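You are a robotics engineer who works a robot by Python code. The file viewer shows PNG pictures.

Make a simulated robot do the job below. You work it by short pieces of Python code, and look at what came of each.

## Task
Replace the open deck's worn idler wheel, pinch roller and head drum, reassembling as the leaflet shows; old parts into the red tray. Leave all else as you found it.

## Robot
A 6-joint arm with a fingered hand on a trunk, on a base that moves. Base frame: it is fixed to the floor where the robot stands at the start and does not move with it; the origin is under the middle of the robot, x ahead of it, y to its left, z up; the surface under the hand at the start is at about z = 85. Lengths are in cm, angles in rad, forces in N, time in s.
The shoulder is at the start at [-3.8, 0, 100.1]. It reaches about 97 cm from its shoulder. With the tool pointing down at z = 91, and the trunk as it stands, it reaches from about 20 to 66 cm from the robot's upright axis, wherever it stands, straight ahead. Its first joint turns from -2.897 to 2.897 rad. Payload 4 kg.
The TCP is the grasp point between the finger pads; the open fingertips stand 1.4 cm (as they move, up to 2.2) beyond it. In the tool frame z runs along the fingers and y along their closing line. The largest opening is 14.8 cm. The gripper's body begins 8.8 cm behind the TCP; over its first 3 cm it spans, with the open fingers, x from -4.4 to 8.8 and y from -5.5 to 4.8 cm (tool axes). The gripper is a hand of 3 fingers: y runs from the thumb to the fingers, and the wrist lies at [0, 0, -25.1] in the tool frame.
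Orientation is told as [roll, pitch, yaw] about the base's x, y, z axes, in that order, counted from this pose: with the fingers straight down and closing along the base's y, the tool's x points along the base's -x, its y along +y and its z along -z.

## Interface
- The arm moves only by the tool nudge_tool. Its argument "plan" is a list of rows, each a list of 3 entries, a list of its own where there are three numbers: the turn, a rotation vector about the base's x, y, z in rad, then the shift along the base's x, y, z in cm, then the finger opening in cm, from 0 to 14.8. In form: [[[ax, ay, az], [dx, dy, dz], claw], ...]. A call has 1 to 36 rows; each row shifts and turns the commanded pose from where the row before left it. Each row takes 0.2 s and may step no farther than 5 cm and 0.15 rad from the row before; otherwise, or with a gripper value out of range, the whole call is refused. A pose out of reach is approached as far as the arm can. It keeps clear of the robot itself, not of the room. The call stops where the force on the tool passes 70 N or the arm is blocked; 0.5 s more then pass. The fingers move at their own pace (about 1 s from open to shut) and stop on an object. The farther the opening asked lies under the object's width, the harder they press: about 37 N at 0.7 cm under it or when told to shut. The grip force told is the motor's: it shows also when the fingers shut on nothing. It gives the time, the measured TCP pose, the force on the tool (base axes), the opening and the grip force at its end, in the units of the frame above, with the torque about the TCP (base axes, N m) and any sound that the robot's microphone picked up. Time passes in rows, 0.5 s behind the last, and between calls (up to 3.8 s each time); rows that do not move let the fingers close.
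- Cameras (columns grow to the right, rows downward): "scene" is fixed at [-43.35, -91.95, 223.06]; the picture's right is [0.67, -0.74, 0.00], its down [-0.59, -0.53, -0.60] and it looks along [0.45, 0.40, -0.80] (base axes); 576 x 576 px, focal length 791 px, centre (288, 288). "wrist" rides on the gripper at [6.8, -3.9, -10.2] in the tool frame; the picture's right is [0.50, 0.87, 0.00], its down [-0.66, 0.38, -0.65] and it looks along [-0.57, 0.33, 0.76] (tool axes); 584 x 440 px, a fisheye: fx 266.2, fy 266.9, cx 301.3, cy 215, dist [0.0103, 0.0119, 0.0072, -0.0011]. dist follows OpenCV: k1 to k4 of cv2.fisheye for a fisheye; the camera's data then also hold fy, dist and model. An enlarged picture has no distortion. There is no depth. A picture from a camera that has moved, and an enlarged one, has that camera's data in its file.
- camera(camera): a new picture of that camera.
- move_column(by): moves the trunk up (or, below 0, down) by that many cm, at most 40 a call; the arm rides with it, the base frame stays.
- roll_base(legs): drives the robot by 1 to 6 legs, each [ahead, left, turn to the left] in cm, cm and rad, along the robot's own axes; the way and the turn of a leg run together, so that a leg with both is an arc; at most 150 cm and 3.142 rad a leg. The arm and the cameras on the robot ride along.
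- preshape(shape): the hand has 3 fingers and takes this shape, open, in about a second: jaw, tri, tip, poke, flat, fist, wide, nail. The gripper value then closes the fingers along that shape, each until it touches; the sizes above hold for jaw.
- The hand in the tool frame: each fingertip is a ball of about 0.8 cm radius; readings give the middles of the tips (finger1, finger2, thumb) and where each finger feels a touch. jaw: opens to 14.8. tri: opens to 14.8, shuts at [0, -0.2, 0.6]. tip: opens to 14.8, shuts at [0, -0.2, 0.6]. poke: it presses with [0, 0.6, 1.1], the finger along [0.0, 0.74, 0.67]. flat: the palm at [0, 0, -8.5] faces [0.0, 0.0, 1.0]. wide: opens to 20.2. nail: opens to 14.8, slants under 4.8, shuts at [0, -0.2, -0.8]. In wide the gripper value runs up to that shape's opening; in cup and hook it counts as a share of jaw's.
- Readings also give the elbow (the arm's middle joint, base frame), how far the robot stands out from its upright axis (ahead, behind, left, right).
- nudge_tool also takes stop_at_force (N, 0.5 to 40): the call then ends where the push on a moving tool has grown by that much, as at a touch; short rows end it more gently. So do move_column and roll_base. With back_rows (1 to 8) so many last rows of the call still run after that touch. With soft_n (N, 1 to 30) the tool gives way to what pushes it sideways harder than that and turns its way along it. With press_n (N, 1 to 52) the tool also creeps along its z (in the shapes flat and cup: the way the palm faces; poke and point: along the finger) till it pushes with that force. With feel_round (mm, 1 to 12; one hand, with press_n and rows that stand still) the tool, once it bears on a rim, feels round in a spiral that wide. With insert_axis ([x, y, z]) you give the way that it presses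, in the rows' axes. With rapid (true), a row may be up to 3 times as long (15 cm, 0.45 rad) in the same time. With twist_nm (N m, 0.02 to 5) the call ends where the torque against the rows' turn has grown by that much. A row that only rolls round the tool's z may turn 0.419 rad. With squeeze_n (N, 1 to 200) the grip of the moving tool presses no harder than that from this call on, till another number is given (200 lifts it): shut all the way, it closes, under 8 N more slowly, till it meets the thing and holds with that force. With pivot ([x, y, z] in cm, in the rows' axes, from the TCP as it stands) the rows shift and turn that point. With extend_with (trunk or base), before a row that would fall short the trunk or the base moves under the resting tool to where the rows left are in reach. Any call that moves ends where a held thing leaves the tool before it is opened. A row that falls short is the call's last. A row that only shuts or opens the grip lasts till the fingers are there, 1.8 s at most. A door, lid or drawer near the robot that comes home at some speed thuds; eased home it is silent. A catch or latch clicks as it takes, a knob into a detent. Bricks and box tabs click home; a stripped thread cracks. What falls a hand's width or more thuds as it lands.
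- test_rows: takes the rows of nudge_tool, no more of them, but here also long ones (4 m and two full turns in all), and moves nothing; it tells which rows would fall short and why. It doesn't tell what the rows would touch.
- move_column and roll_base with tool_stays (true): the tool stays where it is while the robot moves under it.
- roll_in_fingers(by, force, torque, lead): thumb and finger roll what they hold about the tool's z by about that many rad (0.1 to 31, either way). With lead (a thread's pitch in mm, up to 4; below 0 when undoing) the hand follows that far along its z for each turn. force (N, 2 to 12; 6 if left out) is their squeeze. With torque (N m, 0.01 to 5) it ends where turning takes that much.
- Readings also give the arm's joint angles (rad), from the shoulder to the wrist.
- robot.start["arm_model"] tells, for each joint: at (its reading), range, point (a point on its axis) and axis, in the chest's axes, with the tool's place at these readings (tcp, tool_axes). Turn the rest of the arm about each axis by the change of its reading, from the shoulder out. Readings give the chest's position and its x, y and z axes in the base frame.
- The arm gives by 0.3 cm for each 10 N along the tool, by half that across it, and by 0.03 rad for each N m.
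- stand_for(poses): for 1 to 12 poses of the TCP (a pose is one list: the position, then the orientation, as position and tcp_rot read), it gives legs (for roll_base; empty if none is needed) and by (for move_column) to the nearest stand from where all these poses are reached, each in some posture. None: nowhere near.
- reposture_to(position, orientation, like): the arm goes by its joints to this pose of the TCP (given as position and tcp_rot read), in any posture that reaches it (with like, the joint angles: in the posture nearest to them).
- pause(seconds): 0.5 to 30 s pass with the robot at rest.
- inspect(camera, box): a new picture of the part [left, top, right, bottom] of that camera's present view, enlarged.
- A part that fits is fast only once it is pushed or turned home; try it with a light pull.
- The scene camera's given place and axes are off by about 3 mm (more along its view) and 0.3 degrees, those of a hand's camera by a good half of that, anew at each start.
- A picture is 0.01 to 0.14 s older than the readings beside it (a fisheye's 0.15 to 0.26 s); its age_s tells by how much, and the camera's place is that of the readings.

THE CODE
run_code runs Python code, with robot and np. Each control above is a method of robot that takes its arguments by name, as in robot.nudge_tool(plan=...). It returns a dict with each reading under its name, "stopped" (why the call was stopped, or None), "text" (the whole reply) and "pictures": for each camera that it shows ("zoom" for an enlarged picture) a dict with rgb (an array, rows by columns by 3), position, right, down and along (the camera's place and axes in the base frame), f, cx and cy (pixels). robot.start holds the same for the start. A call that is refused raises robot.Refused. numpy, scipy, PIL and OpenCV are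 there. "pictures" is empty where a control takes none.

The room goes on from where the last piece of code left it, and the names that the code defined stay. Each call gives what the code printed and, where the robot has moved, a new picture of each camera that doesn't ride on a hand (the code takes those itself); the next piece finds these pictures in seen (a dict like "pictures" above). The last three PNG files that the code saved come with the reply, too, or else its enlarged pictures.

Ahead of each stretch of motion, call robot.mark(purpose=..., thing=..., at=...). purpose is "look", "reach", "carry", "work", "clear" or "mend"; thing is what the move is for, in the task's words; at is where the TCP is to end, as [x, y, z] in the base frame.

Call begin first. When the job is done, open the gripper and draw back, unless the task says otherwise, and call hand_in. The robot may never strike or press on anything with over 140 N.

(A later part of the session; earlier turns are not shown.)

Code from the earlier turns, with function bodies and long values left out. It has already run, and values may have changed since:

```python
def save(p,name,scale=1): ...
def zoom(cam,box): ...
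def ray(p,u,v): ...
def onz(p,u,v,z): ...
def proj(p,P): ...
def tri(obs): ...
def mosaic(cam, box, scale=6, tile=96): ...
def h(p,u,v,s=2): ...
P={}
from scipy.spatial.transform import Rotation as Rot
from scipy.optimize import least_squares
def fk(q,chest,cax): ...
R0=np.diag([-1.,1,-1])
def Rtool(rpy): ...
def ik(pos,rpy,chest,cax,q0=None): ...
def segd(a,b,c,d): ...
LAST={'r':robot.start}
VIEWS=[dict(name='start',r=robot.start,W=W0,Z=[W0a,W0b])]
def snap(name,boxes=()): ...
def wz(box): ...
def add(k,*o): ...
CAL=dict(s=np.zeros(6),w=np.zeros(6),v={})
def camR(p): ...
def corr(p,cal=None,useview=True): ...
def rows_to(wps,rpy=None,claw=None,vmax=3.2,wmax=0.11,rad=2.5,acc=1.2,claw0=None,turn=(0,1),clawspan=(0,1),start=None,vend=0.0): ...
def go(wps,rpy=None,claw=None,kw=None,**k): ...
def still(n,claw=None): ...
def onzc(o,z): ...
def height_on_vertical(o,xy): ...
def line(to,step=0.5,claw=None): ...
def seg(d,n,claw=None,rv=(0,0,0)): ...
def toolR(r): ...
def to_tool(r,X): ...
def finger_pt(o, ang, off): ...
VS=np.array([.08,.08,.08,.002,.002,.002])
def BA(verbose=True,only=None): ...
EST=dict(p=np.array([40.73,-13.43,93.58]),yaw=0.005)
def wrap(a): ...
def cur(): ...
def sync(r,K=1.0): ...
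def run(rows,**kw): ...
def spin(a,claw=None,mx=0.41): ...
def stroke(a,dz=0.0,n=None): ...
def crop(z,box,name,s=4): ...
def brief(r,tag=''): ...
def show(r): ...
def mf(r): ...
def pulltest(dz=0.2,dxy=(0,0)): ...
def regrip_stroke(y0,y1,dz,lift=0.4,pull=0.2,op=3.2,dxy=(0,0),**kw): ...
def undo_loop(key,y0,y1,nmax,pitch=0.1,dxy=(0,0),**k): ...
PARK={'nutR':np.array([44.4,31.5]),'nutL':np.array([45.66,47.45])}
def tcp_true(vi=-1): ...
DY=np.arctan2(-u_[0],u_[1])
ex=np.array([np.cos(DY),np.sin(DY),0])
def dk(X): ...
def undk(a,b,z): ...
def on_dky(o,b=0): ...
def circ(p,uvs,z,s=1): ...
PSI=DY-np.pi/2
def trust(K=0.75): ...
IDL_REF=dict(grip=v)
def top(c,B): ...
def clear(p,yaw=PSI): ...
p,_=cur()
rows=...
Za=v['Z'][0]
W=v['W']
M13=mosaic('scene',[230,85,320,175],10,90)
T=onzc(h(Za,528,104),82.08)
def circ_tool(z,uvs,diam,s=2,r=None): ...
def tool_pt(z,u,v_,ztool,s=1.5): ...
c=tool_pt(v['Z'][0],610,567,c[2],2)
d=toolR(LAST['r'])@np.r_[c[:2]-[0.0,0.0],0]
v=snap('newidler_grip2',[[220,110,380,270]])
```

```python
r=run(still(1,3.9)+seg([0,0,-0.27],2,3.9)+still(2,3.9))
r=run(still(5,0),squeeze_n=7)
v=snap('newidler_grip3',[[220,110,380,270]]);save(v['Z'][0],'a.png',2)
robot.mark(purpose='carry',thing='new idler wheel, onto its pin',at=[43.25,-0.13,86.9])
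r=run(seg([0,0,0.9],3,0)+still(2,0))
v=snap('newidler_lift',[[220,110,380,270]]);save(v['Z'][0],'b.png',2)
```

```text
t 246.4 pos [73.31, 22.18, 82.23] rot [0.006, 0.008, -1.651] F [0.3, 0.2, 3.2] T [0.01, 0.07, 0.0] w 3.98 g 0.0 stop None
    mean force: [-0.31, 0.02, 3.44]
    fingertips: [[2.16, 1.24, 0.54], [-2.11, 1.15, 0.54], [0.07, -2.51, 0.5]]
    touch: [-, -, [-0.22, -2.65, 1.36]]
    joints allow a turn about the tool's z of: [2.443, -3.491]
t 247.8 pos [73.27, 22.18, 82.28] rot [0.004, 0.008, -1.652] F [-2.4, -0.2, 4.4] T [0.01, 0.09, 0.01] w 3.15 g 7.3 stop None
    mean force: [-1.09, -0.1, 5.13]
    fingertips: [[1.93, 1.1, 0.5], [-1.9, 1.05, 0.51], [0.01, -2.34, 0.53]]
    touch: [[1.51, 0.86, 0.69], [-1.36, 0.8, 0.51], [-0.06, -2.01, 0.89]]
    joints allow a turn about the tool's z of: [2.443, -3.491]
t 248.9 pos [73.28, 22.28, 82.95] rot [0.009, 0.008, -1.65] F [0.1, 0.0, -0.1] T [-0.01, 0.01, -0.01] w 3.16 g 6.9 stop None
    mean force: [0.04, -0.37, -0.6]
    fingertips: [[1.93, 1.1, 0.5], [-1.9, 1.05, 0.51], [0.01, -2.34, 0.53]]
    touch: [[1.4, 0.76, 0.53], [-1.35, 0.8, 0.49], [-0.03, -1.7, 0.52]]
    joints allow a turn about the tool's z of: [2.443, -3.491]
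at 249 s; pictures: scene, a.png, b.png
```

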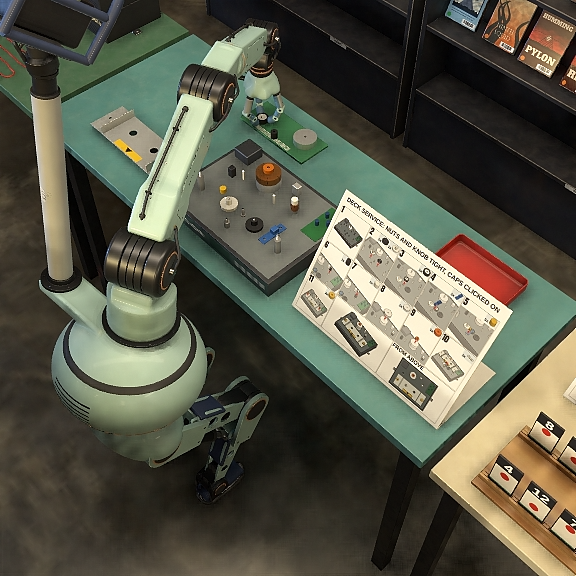

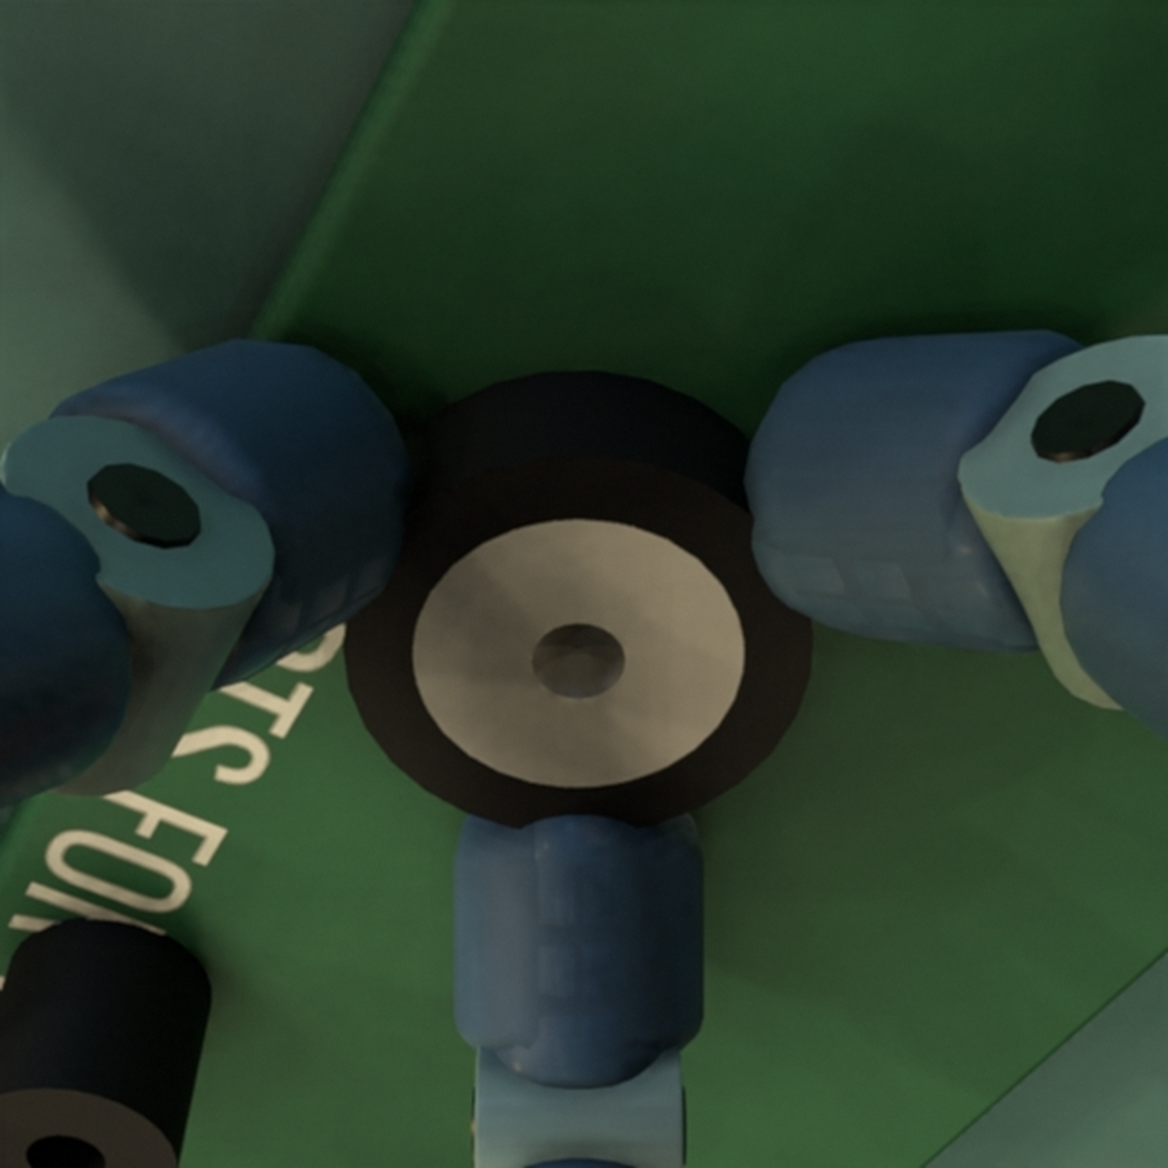

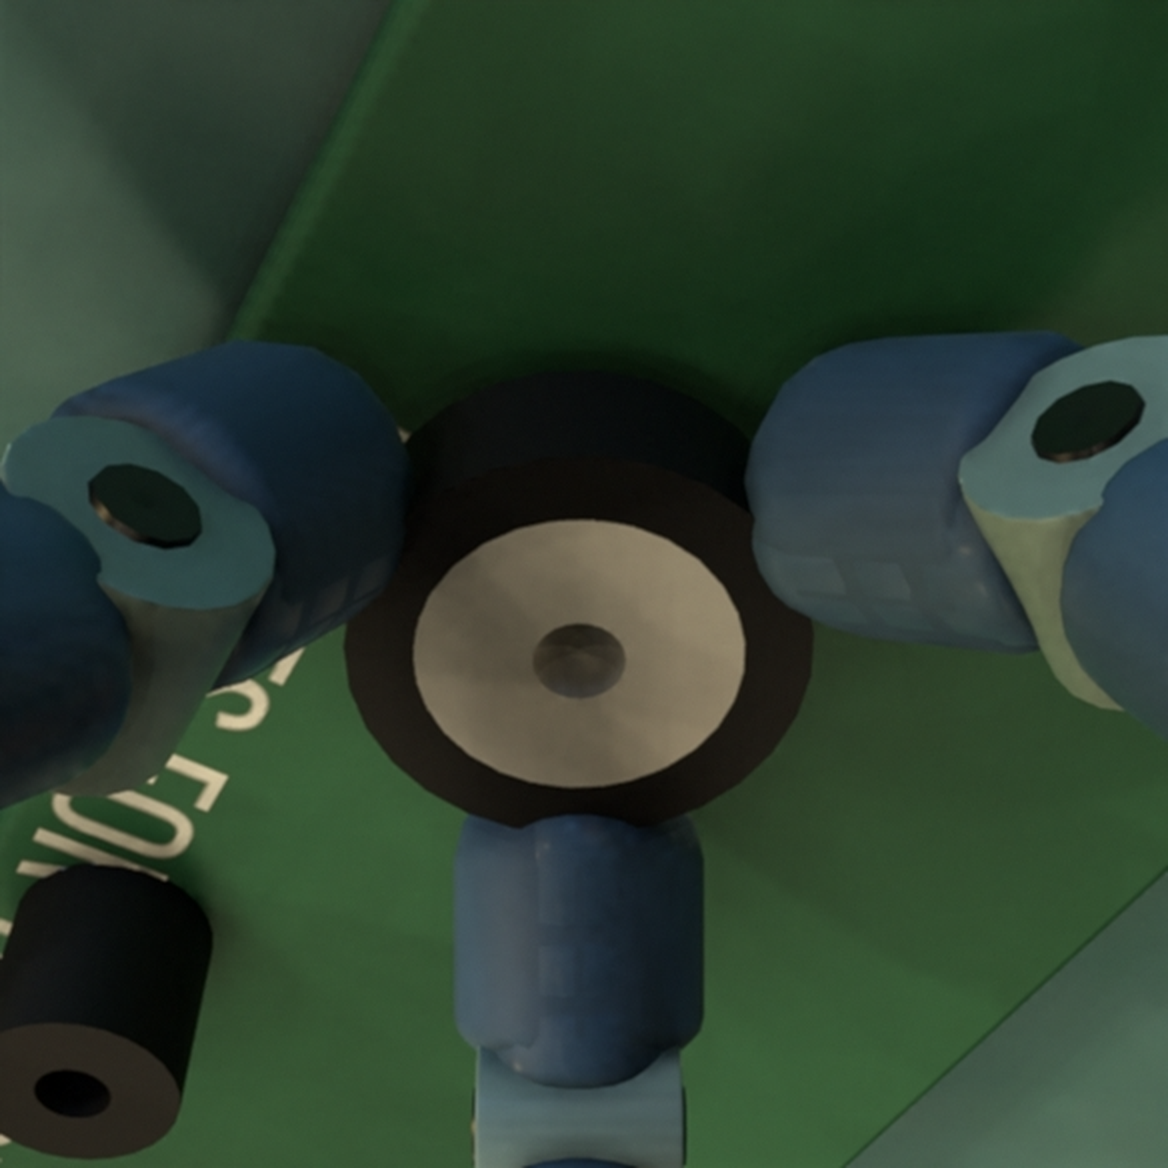

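```python
T=P['idlerpin'];p,_=cur()
rows=rows_to([[p[0],p[1],94],[T[0]+1.5,T[1]+1.1,94],[T[0],T[1],92],[T[0],T[1],89.5]],[0,0,PSI],rad=[6,1.5,1.2],vmax=3.2,acc=0.8)
r=run(rows+still(1))
v=snap('newidler_over2',[[220,110,380,270],[360,0,560,200],[170,100,270,330]]);save(v['W'],'a.png',2);save(v['Z'][0],'b.png',2)
M14=mosaic('scene',[200,165,290,255],10,90);save(M14,'c.png')
```

```text
t 253.2 pos [43.09, -0.03, 89.51] rot [0.007, 0.008, -1.65] F [0.7, -0.4, 0.2] T [-0.02, -0.02, 0.02] w 3.11 g 6.9 stop None
    fingertips: [[1.93, 1.1, 0.5], [-1.9, 1.05, 0.51], [0.01, -2.34, 0.53]]
    touch: [[1.38, 0.81, 0.56], [-1.43, 0.78, 0.54], [-0.03, -1.7, 0.54]]
    joints allow a turn about the tool's z of: [2.793, -3.142]
at 253 s; pictures: scene, a.png, b.png, c.png
```

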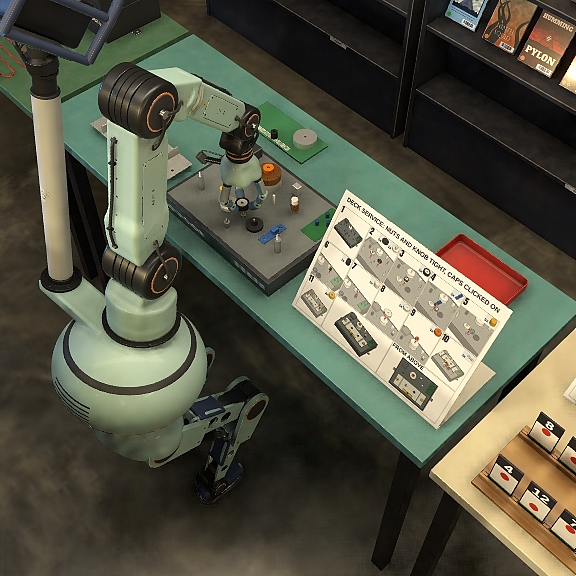

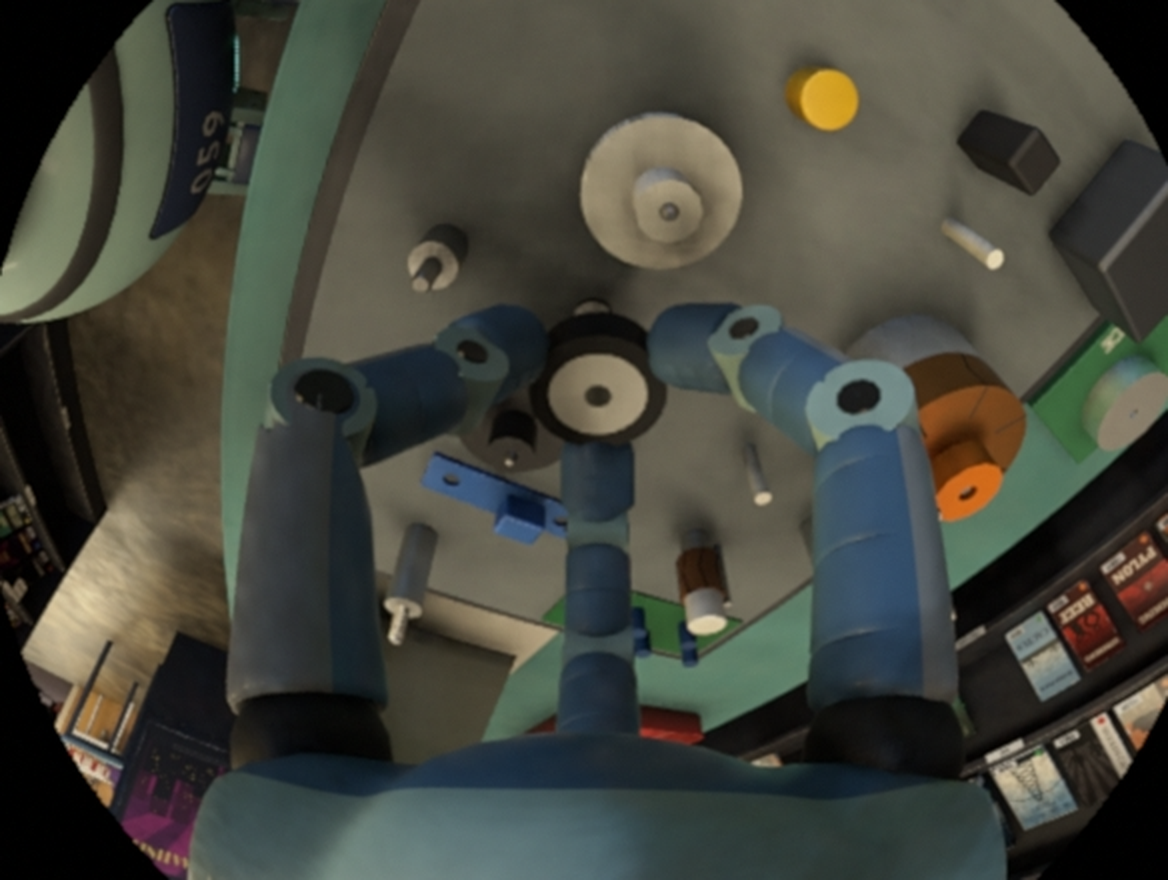

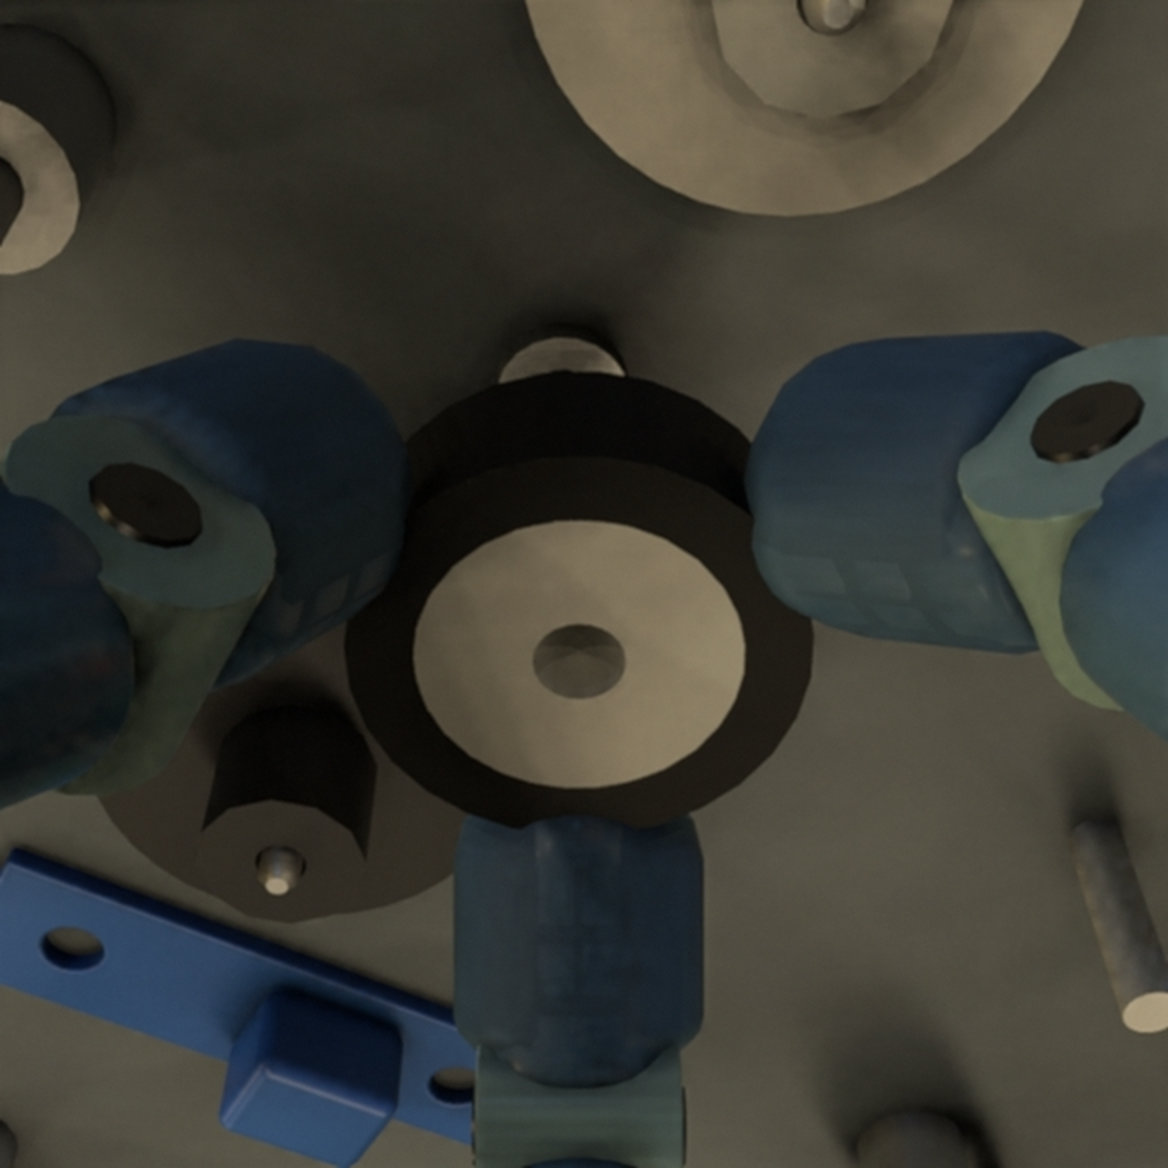

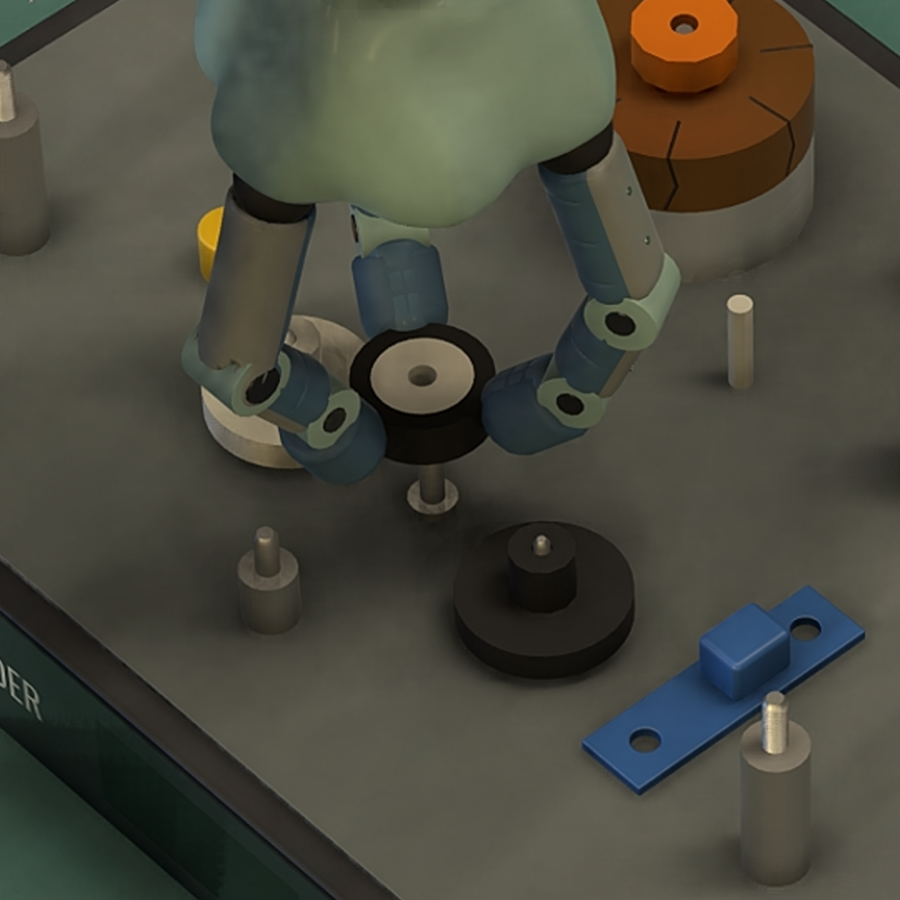

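```python
Za=v['Z'][0];W=v['W']
add('spB',h(Za,277,885));add('pinR',h(Za,1147,1012));add('spW',h(Za,838,13));add('frontpin',h(W,419,284));add('pinL',h(W,995,260));add('knob',h(W,967,493));add('capW',h(W,708,624));add('nutR',h(W,395,640));add('capYpark',h(W,829,99))
add('held_idler',(M14,422,376),h(Za,579,661))
BA(only=['held_idler','idlerpin'])
print(P['idlerpin']-P['held_idler'],tcp_true(),EST)
```

```text
idlerpin [43.23 -0.13 87.53] sd [0.03 0.04 0.1 ] res [0.03 0.   0.01]
held_idler [43.3  -0.   89.46] sd [0.04 0.04 0.11] res [0.08 0.01]
s [ 0.12 -0.28 -0.28] [-1.03  1.11 -4.1 ] w [ 0.09 -0.07 -0.06] [-1.8   2.06  0.96] sd [0.03 0.07 0.08] [1.12 1.22 1.28] cost 103.9
19 capY_hover [-0.03  0.07  0.06] [ 0.1  -2.07  1.94]
23 arm_hover [ 0.08 -0.03  0.01] [ 0.39 -2.48 -3.61]
24 arm_grip [0.03 0.01 0.01] [-0.34  0.09  1.09]
25 arm_lift [-0.08 -0.01 -0.03] [ 0.    0.59 -0.13]
27 idler_hover [-0.01 -0.09  0.13] [-1.91  1.46 -1.86]
32 newidler_hover [ 0.02 -0.05  0.27] [-1.14 -0.91 -6.35]
34 newidler_over [ 0.08  0.07 -0.  ] [ 0.5  -0.34  1.83]
39 newidler_over2 [-0.01  0.01  0.09] [-1.15 -1.24  1.33]
[-0.07 -0.13 -1.93] [43.1  -0.03 89.61] {'p': array([43.18, -0.09, 89.5 ]), 'yaw': np.float64(-1.6512427913400816)}
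at 253 s; pictures: none, as the robot has not moved
```

```python
L=[]
for i,vv in enumerate(VIEWS):
    c=to_tool(vv['r'],vv['W']['position']);Rc=toolR(vv['r']).T@camR(vv['W']);L.append((c,Rc))
Rm=Rot.from_matrix([l[1] for l in L]).mean()
for i,(c,Rc) in enumerate(L): print(i,VIEWS[i]['name'],c,(Rot.from_matrix(Rc)*Rm.inv()).as_rotvec()*1000,VIEWS[i]['Z'][0]['position']-VIEWS[i]['W']['position'] if VIEWS[i]['Z'] else '')
print(np.median([l[0] for l in L],0))
rr=robot.camera(camera='wrist');print(rr.keys(),rr['text'],rr['pictures']['wrist']['position'],v['W']['position'])
```

```text
0 start [  6.62  -3.82 -10.3 ] [ 0.56 -2.05  2.62] [0. 0. 0.]
1 afterbase [  6.71  -3.92 -10.31] [ 0.82  0.84 -0.78] [0. 0. 0.]
2 nutR_hover [  6.71  -3.89 -10.41] [-0.99  0.92 -1.32] [0. 0. 0.]
3 nutR_down [  6.82  -3.9  -10.2 ] [ 0.5  -0.13 -1.38] [0. 0. 0.]
4 nutR_1turn [  6.63  -3.97 -10.46] [ 1.11 -1.19 -2.02] [0. 0. 0.]
5 nutR_jaw [  6.62  -3.82 -10.2 ] [ 2.37  0.49 -0.55] [0. 0. 0.]
6 nutR_grip [  6.62  -4.05 -10.35] [-2.38  0.1  -0.84] [0. 0. 0.]
7 nutR_s1 [  6.83  -3.83 -10.36] [-1.38 -1.71  0.86] [0. 0. 0.]
8 parkR [  6.84  -3.82 -10.31] [ 1.62 -2.89 -1.25] [0. 0. 0.]
9 nutL_hover [  6.73  -3.78 -10.2 ] [ 0.56 -0.26  0.98] [0. 0. 0.]
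10 parkL [  6.65  -3.81 -10.22] [-0.44 -1.34 -0.99] [0. 0. 0.]
11 parkL_up [  6.85  -3.9  -10.29] [ 0.3  -1.95  0.42] [0. 0. 0.]
12 plate_hover [  6.63  -3.9  -10.24] [ 3.85 -1.41 -2.43] [0. 0. 0.]
13 plate_grip [  6.79  -3.94 -10.52] [-0.07  0.5   0.59] [0. 0. 0.]
14 plate_lift1 [  6.75  -3.88 -10.35] [2.27 1.92 2.45] 
15 plate_settle [  6.61  -3.85 -10.27] [-0.21  0.36 -0.29] 
16 plate_lifted [  6.62  -3.89 -10.03] [-0.7   0.87  0.88] 
17 plate_over_nuts [  6.69  -3.89 -10.29] [-1.77 -1.58 -0.17] 
18 plate_parked [  6.75  -3.82 -10.33] [-0.95  0.28  0.94] 
19 capY_hover [  6.74  -3.78 -10.36] [ 1.44 -0.99 -0.49] [0. 0. 0.]
20 capY_down [  6.86  -3.75 -10.35] [-1.1  -0.73 -1.19] [0. 0. 0.]
21 capY_grip [  6.82  -3.73 -10.29] [-1.34 -1.1  -0.04] [0. 0. 0.]
22 capY_park [  6.96  -3.76 -10.28] [-1.38 -0.18  0.62] [0. 0. 0.]
23 arm_hover [  6.77  -3.93 -10.38] [ 1.42  0.88 -0.73] [0. 0. 0.]
24 arm_grip [  6.78  -3.84 -10.16] [-0.28  0.98  1.99] [0. 0. 0.]
25 arm_lift [  6.91  -3.8  -10.29] [-0.05  1.92  0.82] [0. 0. 0.]
26 arm_park [  6.87  -3.76 -10.35] [ 1.43 -1.17  1.34] [0. 0. 0.]
27 idler_hover [  6.76  -3.77 -10.14] [ 0.09  1.98 -1.35] [0. 0. 0.]
28 idler_grip [  6.71  -3.98 -10.3 ] [0.71 0.21 0.38] [0. 0. 0.]
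29 idler_lift [  6.79  -3.85 -10.24] [-0.38 -0.95  2.47] [0. 0. 0.]
30 tray1 [  6.9   -3.74 -10.19] [ 0.12  0.93 -1.34] 
31 tray1b [  6.85  -3.96 -10.28] [-0.47  1.29 -0.05] 
32 newidler_hover [  6.77  -3.84 -10.2 ] [-0.64 -1.26  2.03] [0. 0. 0.]
33 newidler_grip [  6.7   -3.85 -10.31] [-1.59 -0.91  1.16] [0. 0. 0.]
34 newidler_over [  6.5   -3.92 -10.25] [-1.89  3.34 -0.92] [-0.02 -0.01 -0.03]
35 newidler_hover2 [  6.73  -3.73 -10.28] [-1.05  2.1  -1.02] [0. 0. 0.]
36 newidler_grip2 [  6.85  -3.85 -10.11] [ 0.22  0.57 -0.37] [0. 0. 0.]
37 newidler_grip3 [  6.83  -3.92 -10.24] [-2.63  0.83 -0.8 ] [0. 0. 0.]
38 newidler_lift [  6.82  -3.88 -10.42] [ 1.49  0.43 -0.38] [0. 0. 0.]
39 newidler_over2 [  6.8   -3.69 -10.22] [0.82 0.08 0.16] [0. 0. 0.]
[  6.77  -3.85 -10.29]
dict_keys(['stopped', 'text', 'taken', 'pictures']) taken [39.87  6.96 99.76] [39.87  6.96 99.76]
at 253 s; pictures: none, as the robot has not moved
```

```python
CM=np.mean([l[0] for l in L],0);RM=Rm.as_matrix();print(CM)
def pose_true(vi=-1):
    vi=vi%len(VIEWS);W=VIEWS[vi]['W'];x=CAL['v'].get(vi,np.zeros(6))
    R=Rot.from_rotvec(x[3:]).as_matrix()@camR(W)@RM.T
    return W['position']+x[:3]-R@CM,R
def tcp_true(vi=-1): return pose_true(vi)[0]
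def rpy_true(vi=-1): return Rot.from_matrix(pose_true(vi)[1]@R0.T).as_euler('xyz')
def toolcam(z):
    q=dict(z);x=CAL['w'];q['position']=CM+RM@x[:3];q['right'],q['down'],q['along']=(RM@Rot.from_rotvec(x[3:]).as_matrix()).T;return q
def tool_pt(z,u,v_,ztool,s=2): return onz(toolcam(z),(u+.5)/s-.5,(v_+.5)/s-.5,ztool)
t,R=pose_true();print(t,rpy_true()*1000,'held in tool',R.T@(P['held_idler']-t))
print('circle',circ_tool(Za,[(413,652),(746,652),(579,519),(579,788)],2.42))
t0,R0_=pose_true(28);print('old grip TCP',t0,rpy_true(28)*1000,'pin in tool',R0_.T@(P['idlerpin']-t0),circ_tool(IDL_REF['grip']['Z'][0],[(401,655),(731,655),(566,525),(566,788)],2.42))
print(proj(corr(M14),P['held_idler']),proj(corr(M14),P['idlerpin']),proj(corr(M14),np.r_[P['idlerpin'][:2],85.4]),proj(corr(M14),P['spB']),proj(corr(M14),P['frontpin']))
```

```text
[  6.76  -3.85 -10.28]
[43.25  0.   89.55] [    7.5      7.03 -1648.82] held in tool [-0.    0.05  0.09]
circle [0.03 0.04 0.03]
old grip TCP [43.25 -0.14 86.81] [   -0.71     4.21 -1653.38] pin in tool [ 0.01 -0.01 -0.72] [-0.14  0.02  0.18]
[424.4  373.44] [429.91 434.92] [433.72 496.73] [541.41 537.96] [264.56 532.96]
at 253 s; pictures: none, as the robot has not moved
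```

```python
EST['p']=t.copy()
rows=seg([-0.05,-0.15,-0.2],2,0,rv=(-0.006,-0.005,0))+seg([0,0,-2.9],11,0)
r=run(rows,stop_at_force=2.5)
v=snap('newidler_in',[[220,110,380,270]]);save(v['Z'][0],'b.png',2)
```

```text
t 255.3 pos [43.28, -0.16, 88.15] rot [0.015, 0.001, -1.651] F [-0.2, 0.7, -0.8] T [-0.01, 0.0, -0.02] w 3.06 g 6.8 stop stopped in row 8: the force on the tool changed by as much as was asked; the commanded pose now lies on the row's line, as far along as the tool got
    fingertips: [[1.93, 1.1, 0.5], [-1.87, 1.1, 0.62], [0.01, -2.34, 0.53]]
    touch: [[1.42, 0.8, 0.49], [-1.4, 0.77, 0.66], [-0.06, -1.64, 0.5]]
    joints allow a turn about the tool's z of: [2.793, -3.142]
    stopped in row 8: the force on the tool changed by as much as was asked; the commanded pose now lies on the row's line, as far along as the tool got
at 255 s; pictures: scene, b.png
```

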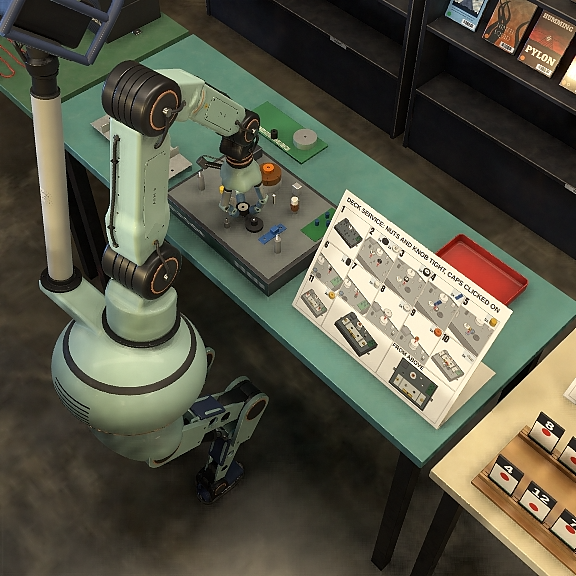

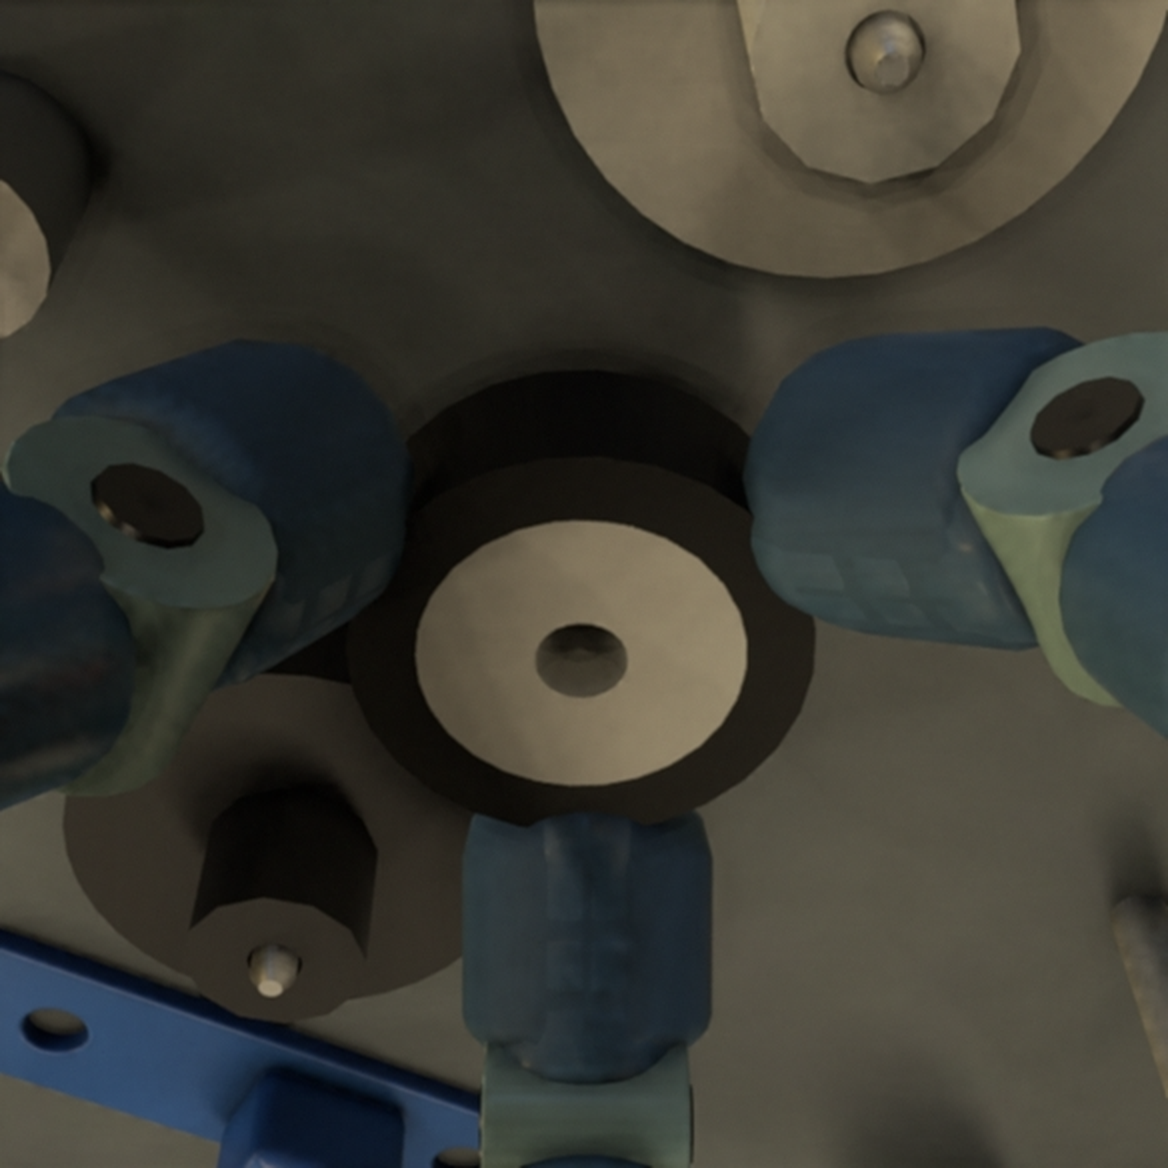

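```python
def loc(obs,vi=-1,keep=True):
    vi=vi%len(VIEWS)
    def f(x,raw=False):
        CAL['v'][vi]=x;out=[]
        for k,o in obs:
            q=corr(o[0]);e=P[k]-q['position'];L=np.linalg.norm(e);c=np.cross(e/L,ray(q,o[1],o[2]))
            out.append([np.linalg.norm(c)*L] if raw else c/np.hypot(0.003 if o[0].get('model') else 0.0012,0.02/L))
        return np.concatenate(out) if raw else np.concatenate(out+[x/VS])
    s=least_squares(f,np.zeros(6),x_scale=VS,loss='soft_l1',f_scale=1.5);e=f(s.x,True)
    if keep:
        for k,o in obs: add(k,o)
    t,R=pose_true(vi);print('loc',t,'rpy',rpy_true(vi)*1000,'res',e);return t,R
Za=v['Z'][0]
t,R=loc([('spB',h(Za,270,988)),('spW',h(Za,889,66))])
hole=t+R@tool_pt(Za,581,661,0.09);print(hole,P['idlerpin']-hole)
save(v['W'],'a.png',2);M15=mosaic('scene',[200,165,290,255],10,90);save(M15,'c.png');print(proj(corr(M15),np.r_[P['idlerpin'][:2],hole[2]]))
```

```text
loc [43.21 -0.19 88.11] rpy [   15.2      1.72 -1649.92] res [0.   0.01]
[43.28 -0.19 88.03] [-0.04  0.06 -0.5 ]
[429.01 420.29]
at 255 s; pictures: a.png, c.png
```

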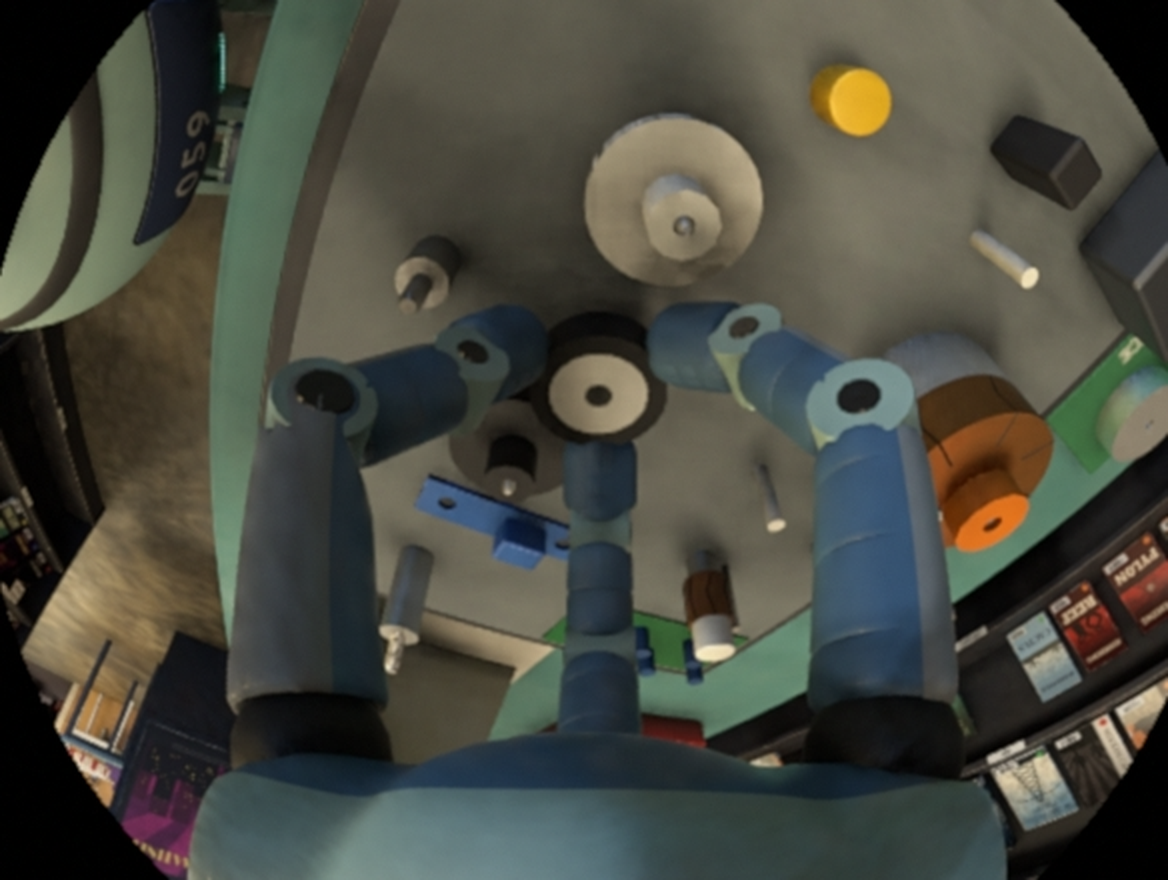

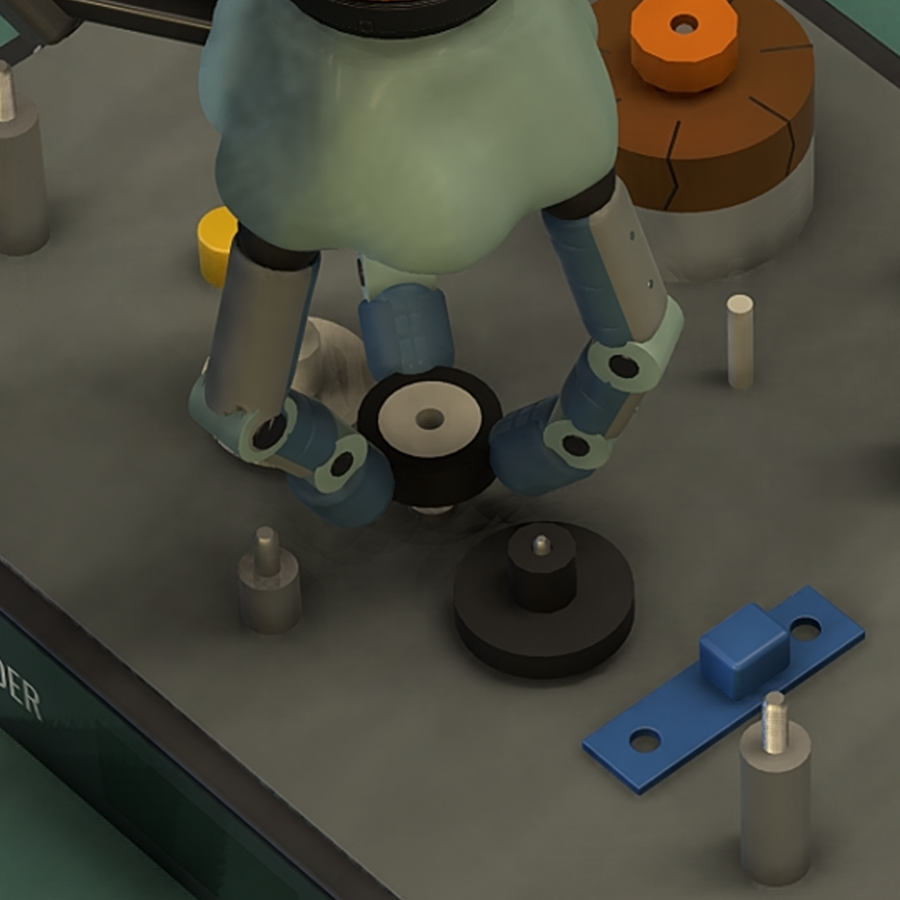

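```python
EST['p']=t.copy()
r=run(seg([-0.02,0.04,-0.2],1,0)+seg([0,0,-1.5],7,0),stop_at_force=4)
v=snap('newidler_in2',[[220,110,380,270]]);save(v['Z'][0],'b.png',2)
```

```text
t 257.6 pos [43.18, -0.25, 86.71] rot [0.015, 0.001, -1.651] F [0.1, -0.3, 1.4] T [0.01, 0.02, 0.01] w 3.12 g 7.5 stop stopped in row 8: the force on the tool changed by as much as was asked; the commanded pose now lies on the row's line, as far along as the tool got
    fingertips: [[1.93, 1.1, 0.5], [-1.86, 1.03, 0.48], [0.06, -2.17, 0.46]]
    touch: [[1.4, 0.83, 0.53], [-1.44, 0.79, 0.54], [-0.02, -1.75, 0.48]]
    joints allow a turn about the tool's z of: [2.793, -3.142]
    stopped in row 8: the force on the tool changed by as much as was asked; the commanded pose now lies on the row's line, as far along as the tool got
at 258 s; pictures: scene, b.png
```

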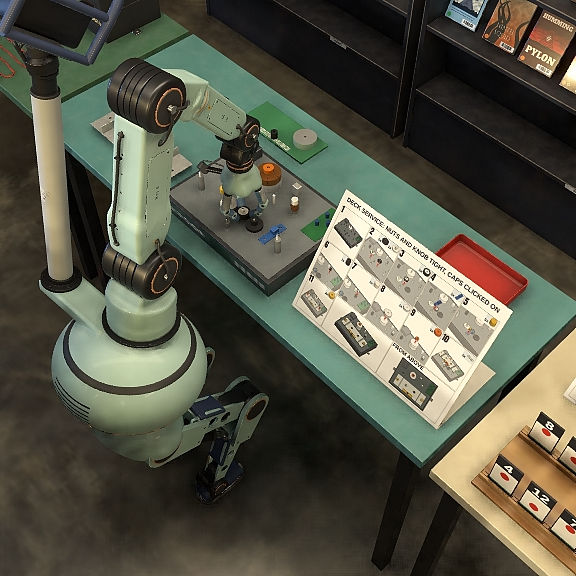

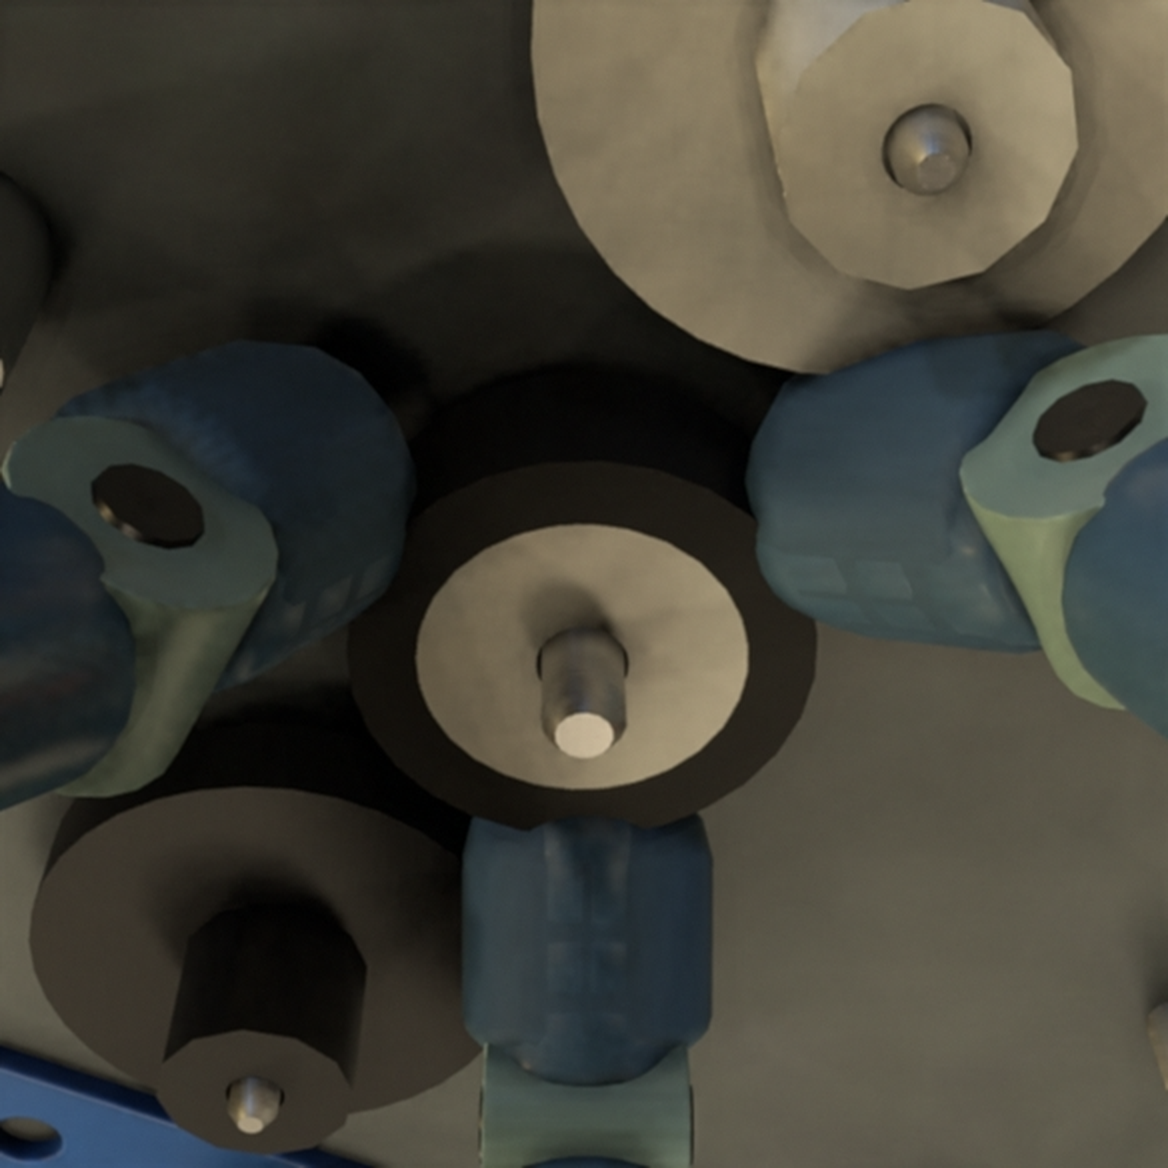

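```python
robot.mark(purpose='clear',thing='new idler wheel',at=[43.4,-0.15,90])
EST['p']=np.array([43.2,-0.17,86.75])
r=run(seg(0.2*ex,1,3.9)+still(1,3.9))
# where the block lies, from the scene picture
zb=85.2+0.25+1.25
cb=np.mean([onzc((M15,*uv),zb) for uv in [(700,639),(753,603),(789,630),(737,669)]],0)
hA,hB=onzc((M15,645,740),85.45),onzc((M15,805,628),85.45);print(cb,dk(cb),dk(hA),dk(hB),np.arctan2(*(hB-hA)[1::-1]),DY,dk(PARK['arm_tcp']))
tg=PARK['arm_tcp'].copy();tg[2]=88.9
robot.mark(purpose='reach',thing='blue idler arm',at=[round(tg[0],1),round(tg[1],1),86.8])
p,_=cur()
rows=seg([0,0,0.8],1)+seg([0,0,1.4],1,rv=(-0.008,0,0))
rows+=rows_to([[p[0],p[1],91.5],[tg[0],tg[1],91.5],tg],[0,0,PSI],2.2,start=(p+[0,0,2.2],np.array([0,0,EST['yaw']])),rad=[2,2],vmax=3,clawspan=(0,0.5))
r=run(rows)
v=snap('arm_hover2',[[220,110,380,270]]);save(v['Z'][0],'b.png',2)
```

```text
t 258.4 pos [43.41, -0.28, 86.62] rot [0.015, 0.001, -1.651] F [-1.1, -1.1, 0.6] T [0.01, 0.04, 0.01] w 3.7 g 0.0 stop None
    fingertips: [[2.27, 1.26, 0.58], [-2.18, 1.37, 0.48], [0.03, -2.56, 0.53]]
    joints allow a turn about the tool's z of: [2.793, -3.142]
[44.15 -9.25 86.7 ] [ 3.15 -9.   86.7 ] [ 0.05 -8.97 85.45] [ 5.05 -8.97 85.45] -0.08096315983232653 -0.08127499210523943 [ 3.02 -9.08 86.78]
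t 260.7 pos [43.99, -9.48, 88.79] rot [0.01, -0.004, -1.653] F [0.1, 0.6, -0.3] T [0.01, -0.01, -0.04] w 2.07 g 0.0 stop None
    fingertips: [[1.33, 0.8, 0.52], [-1.45, 0.82, 0.49], [-0.04, -1.71, 0.44]]
    joints allow a turn about the tool's z of: [3.142, -2.793]
at 261 s; pictures: scene, b.png
```

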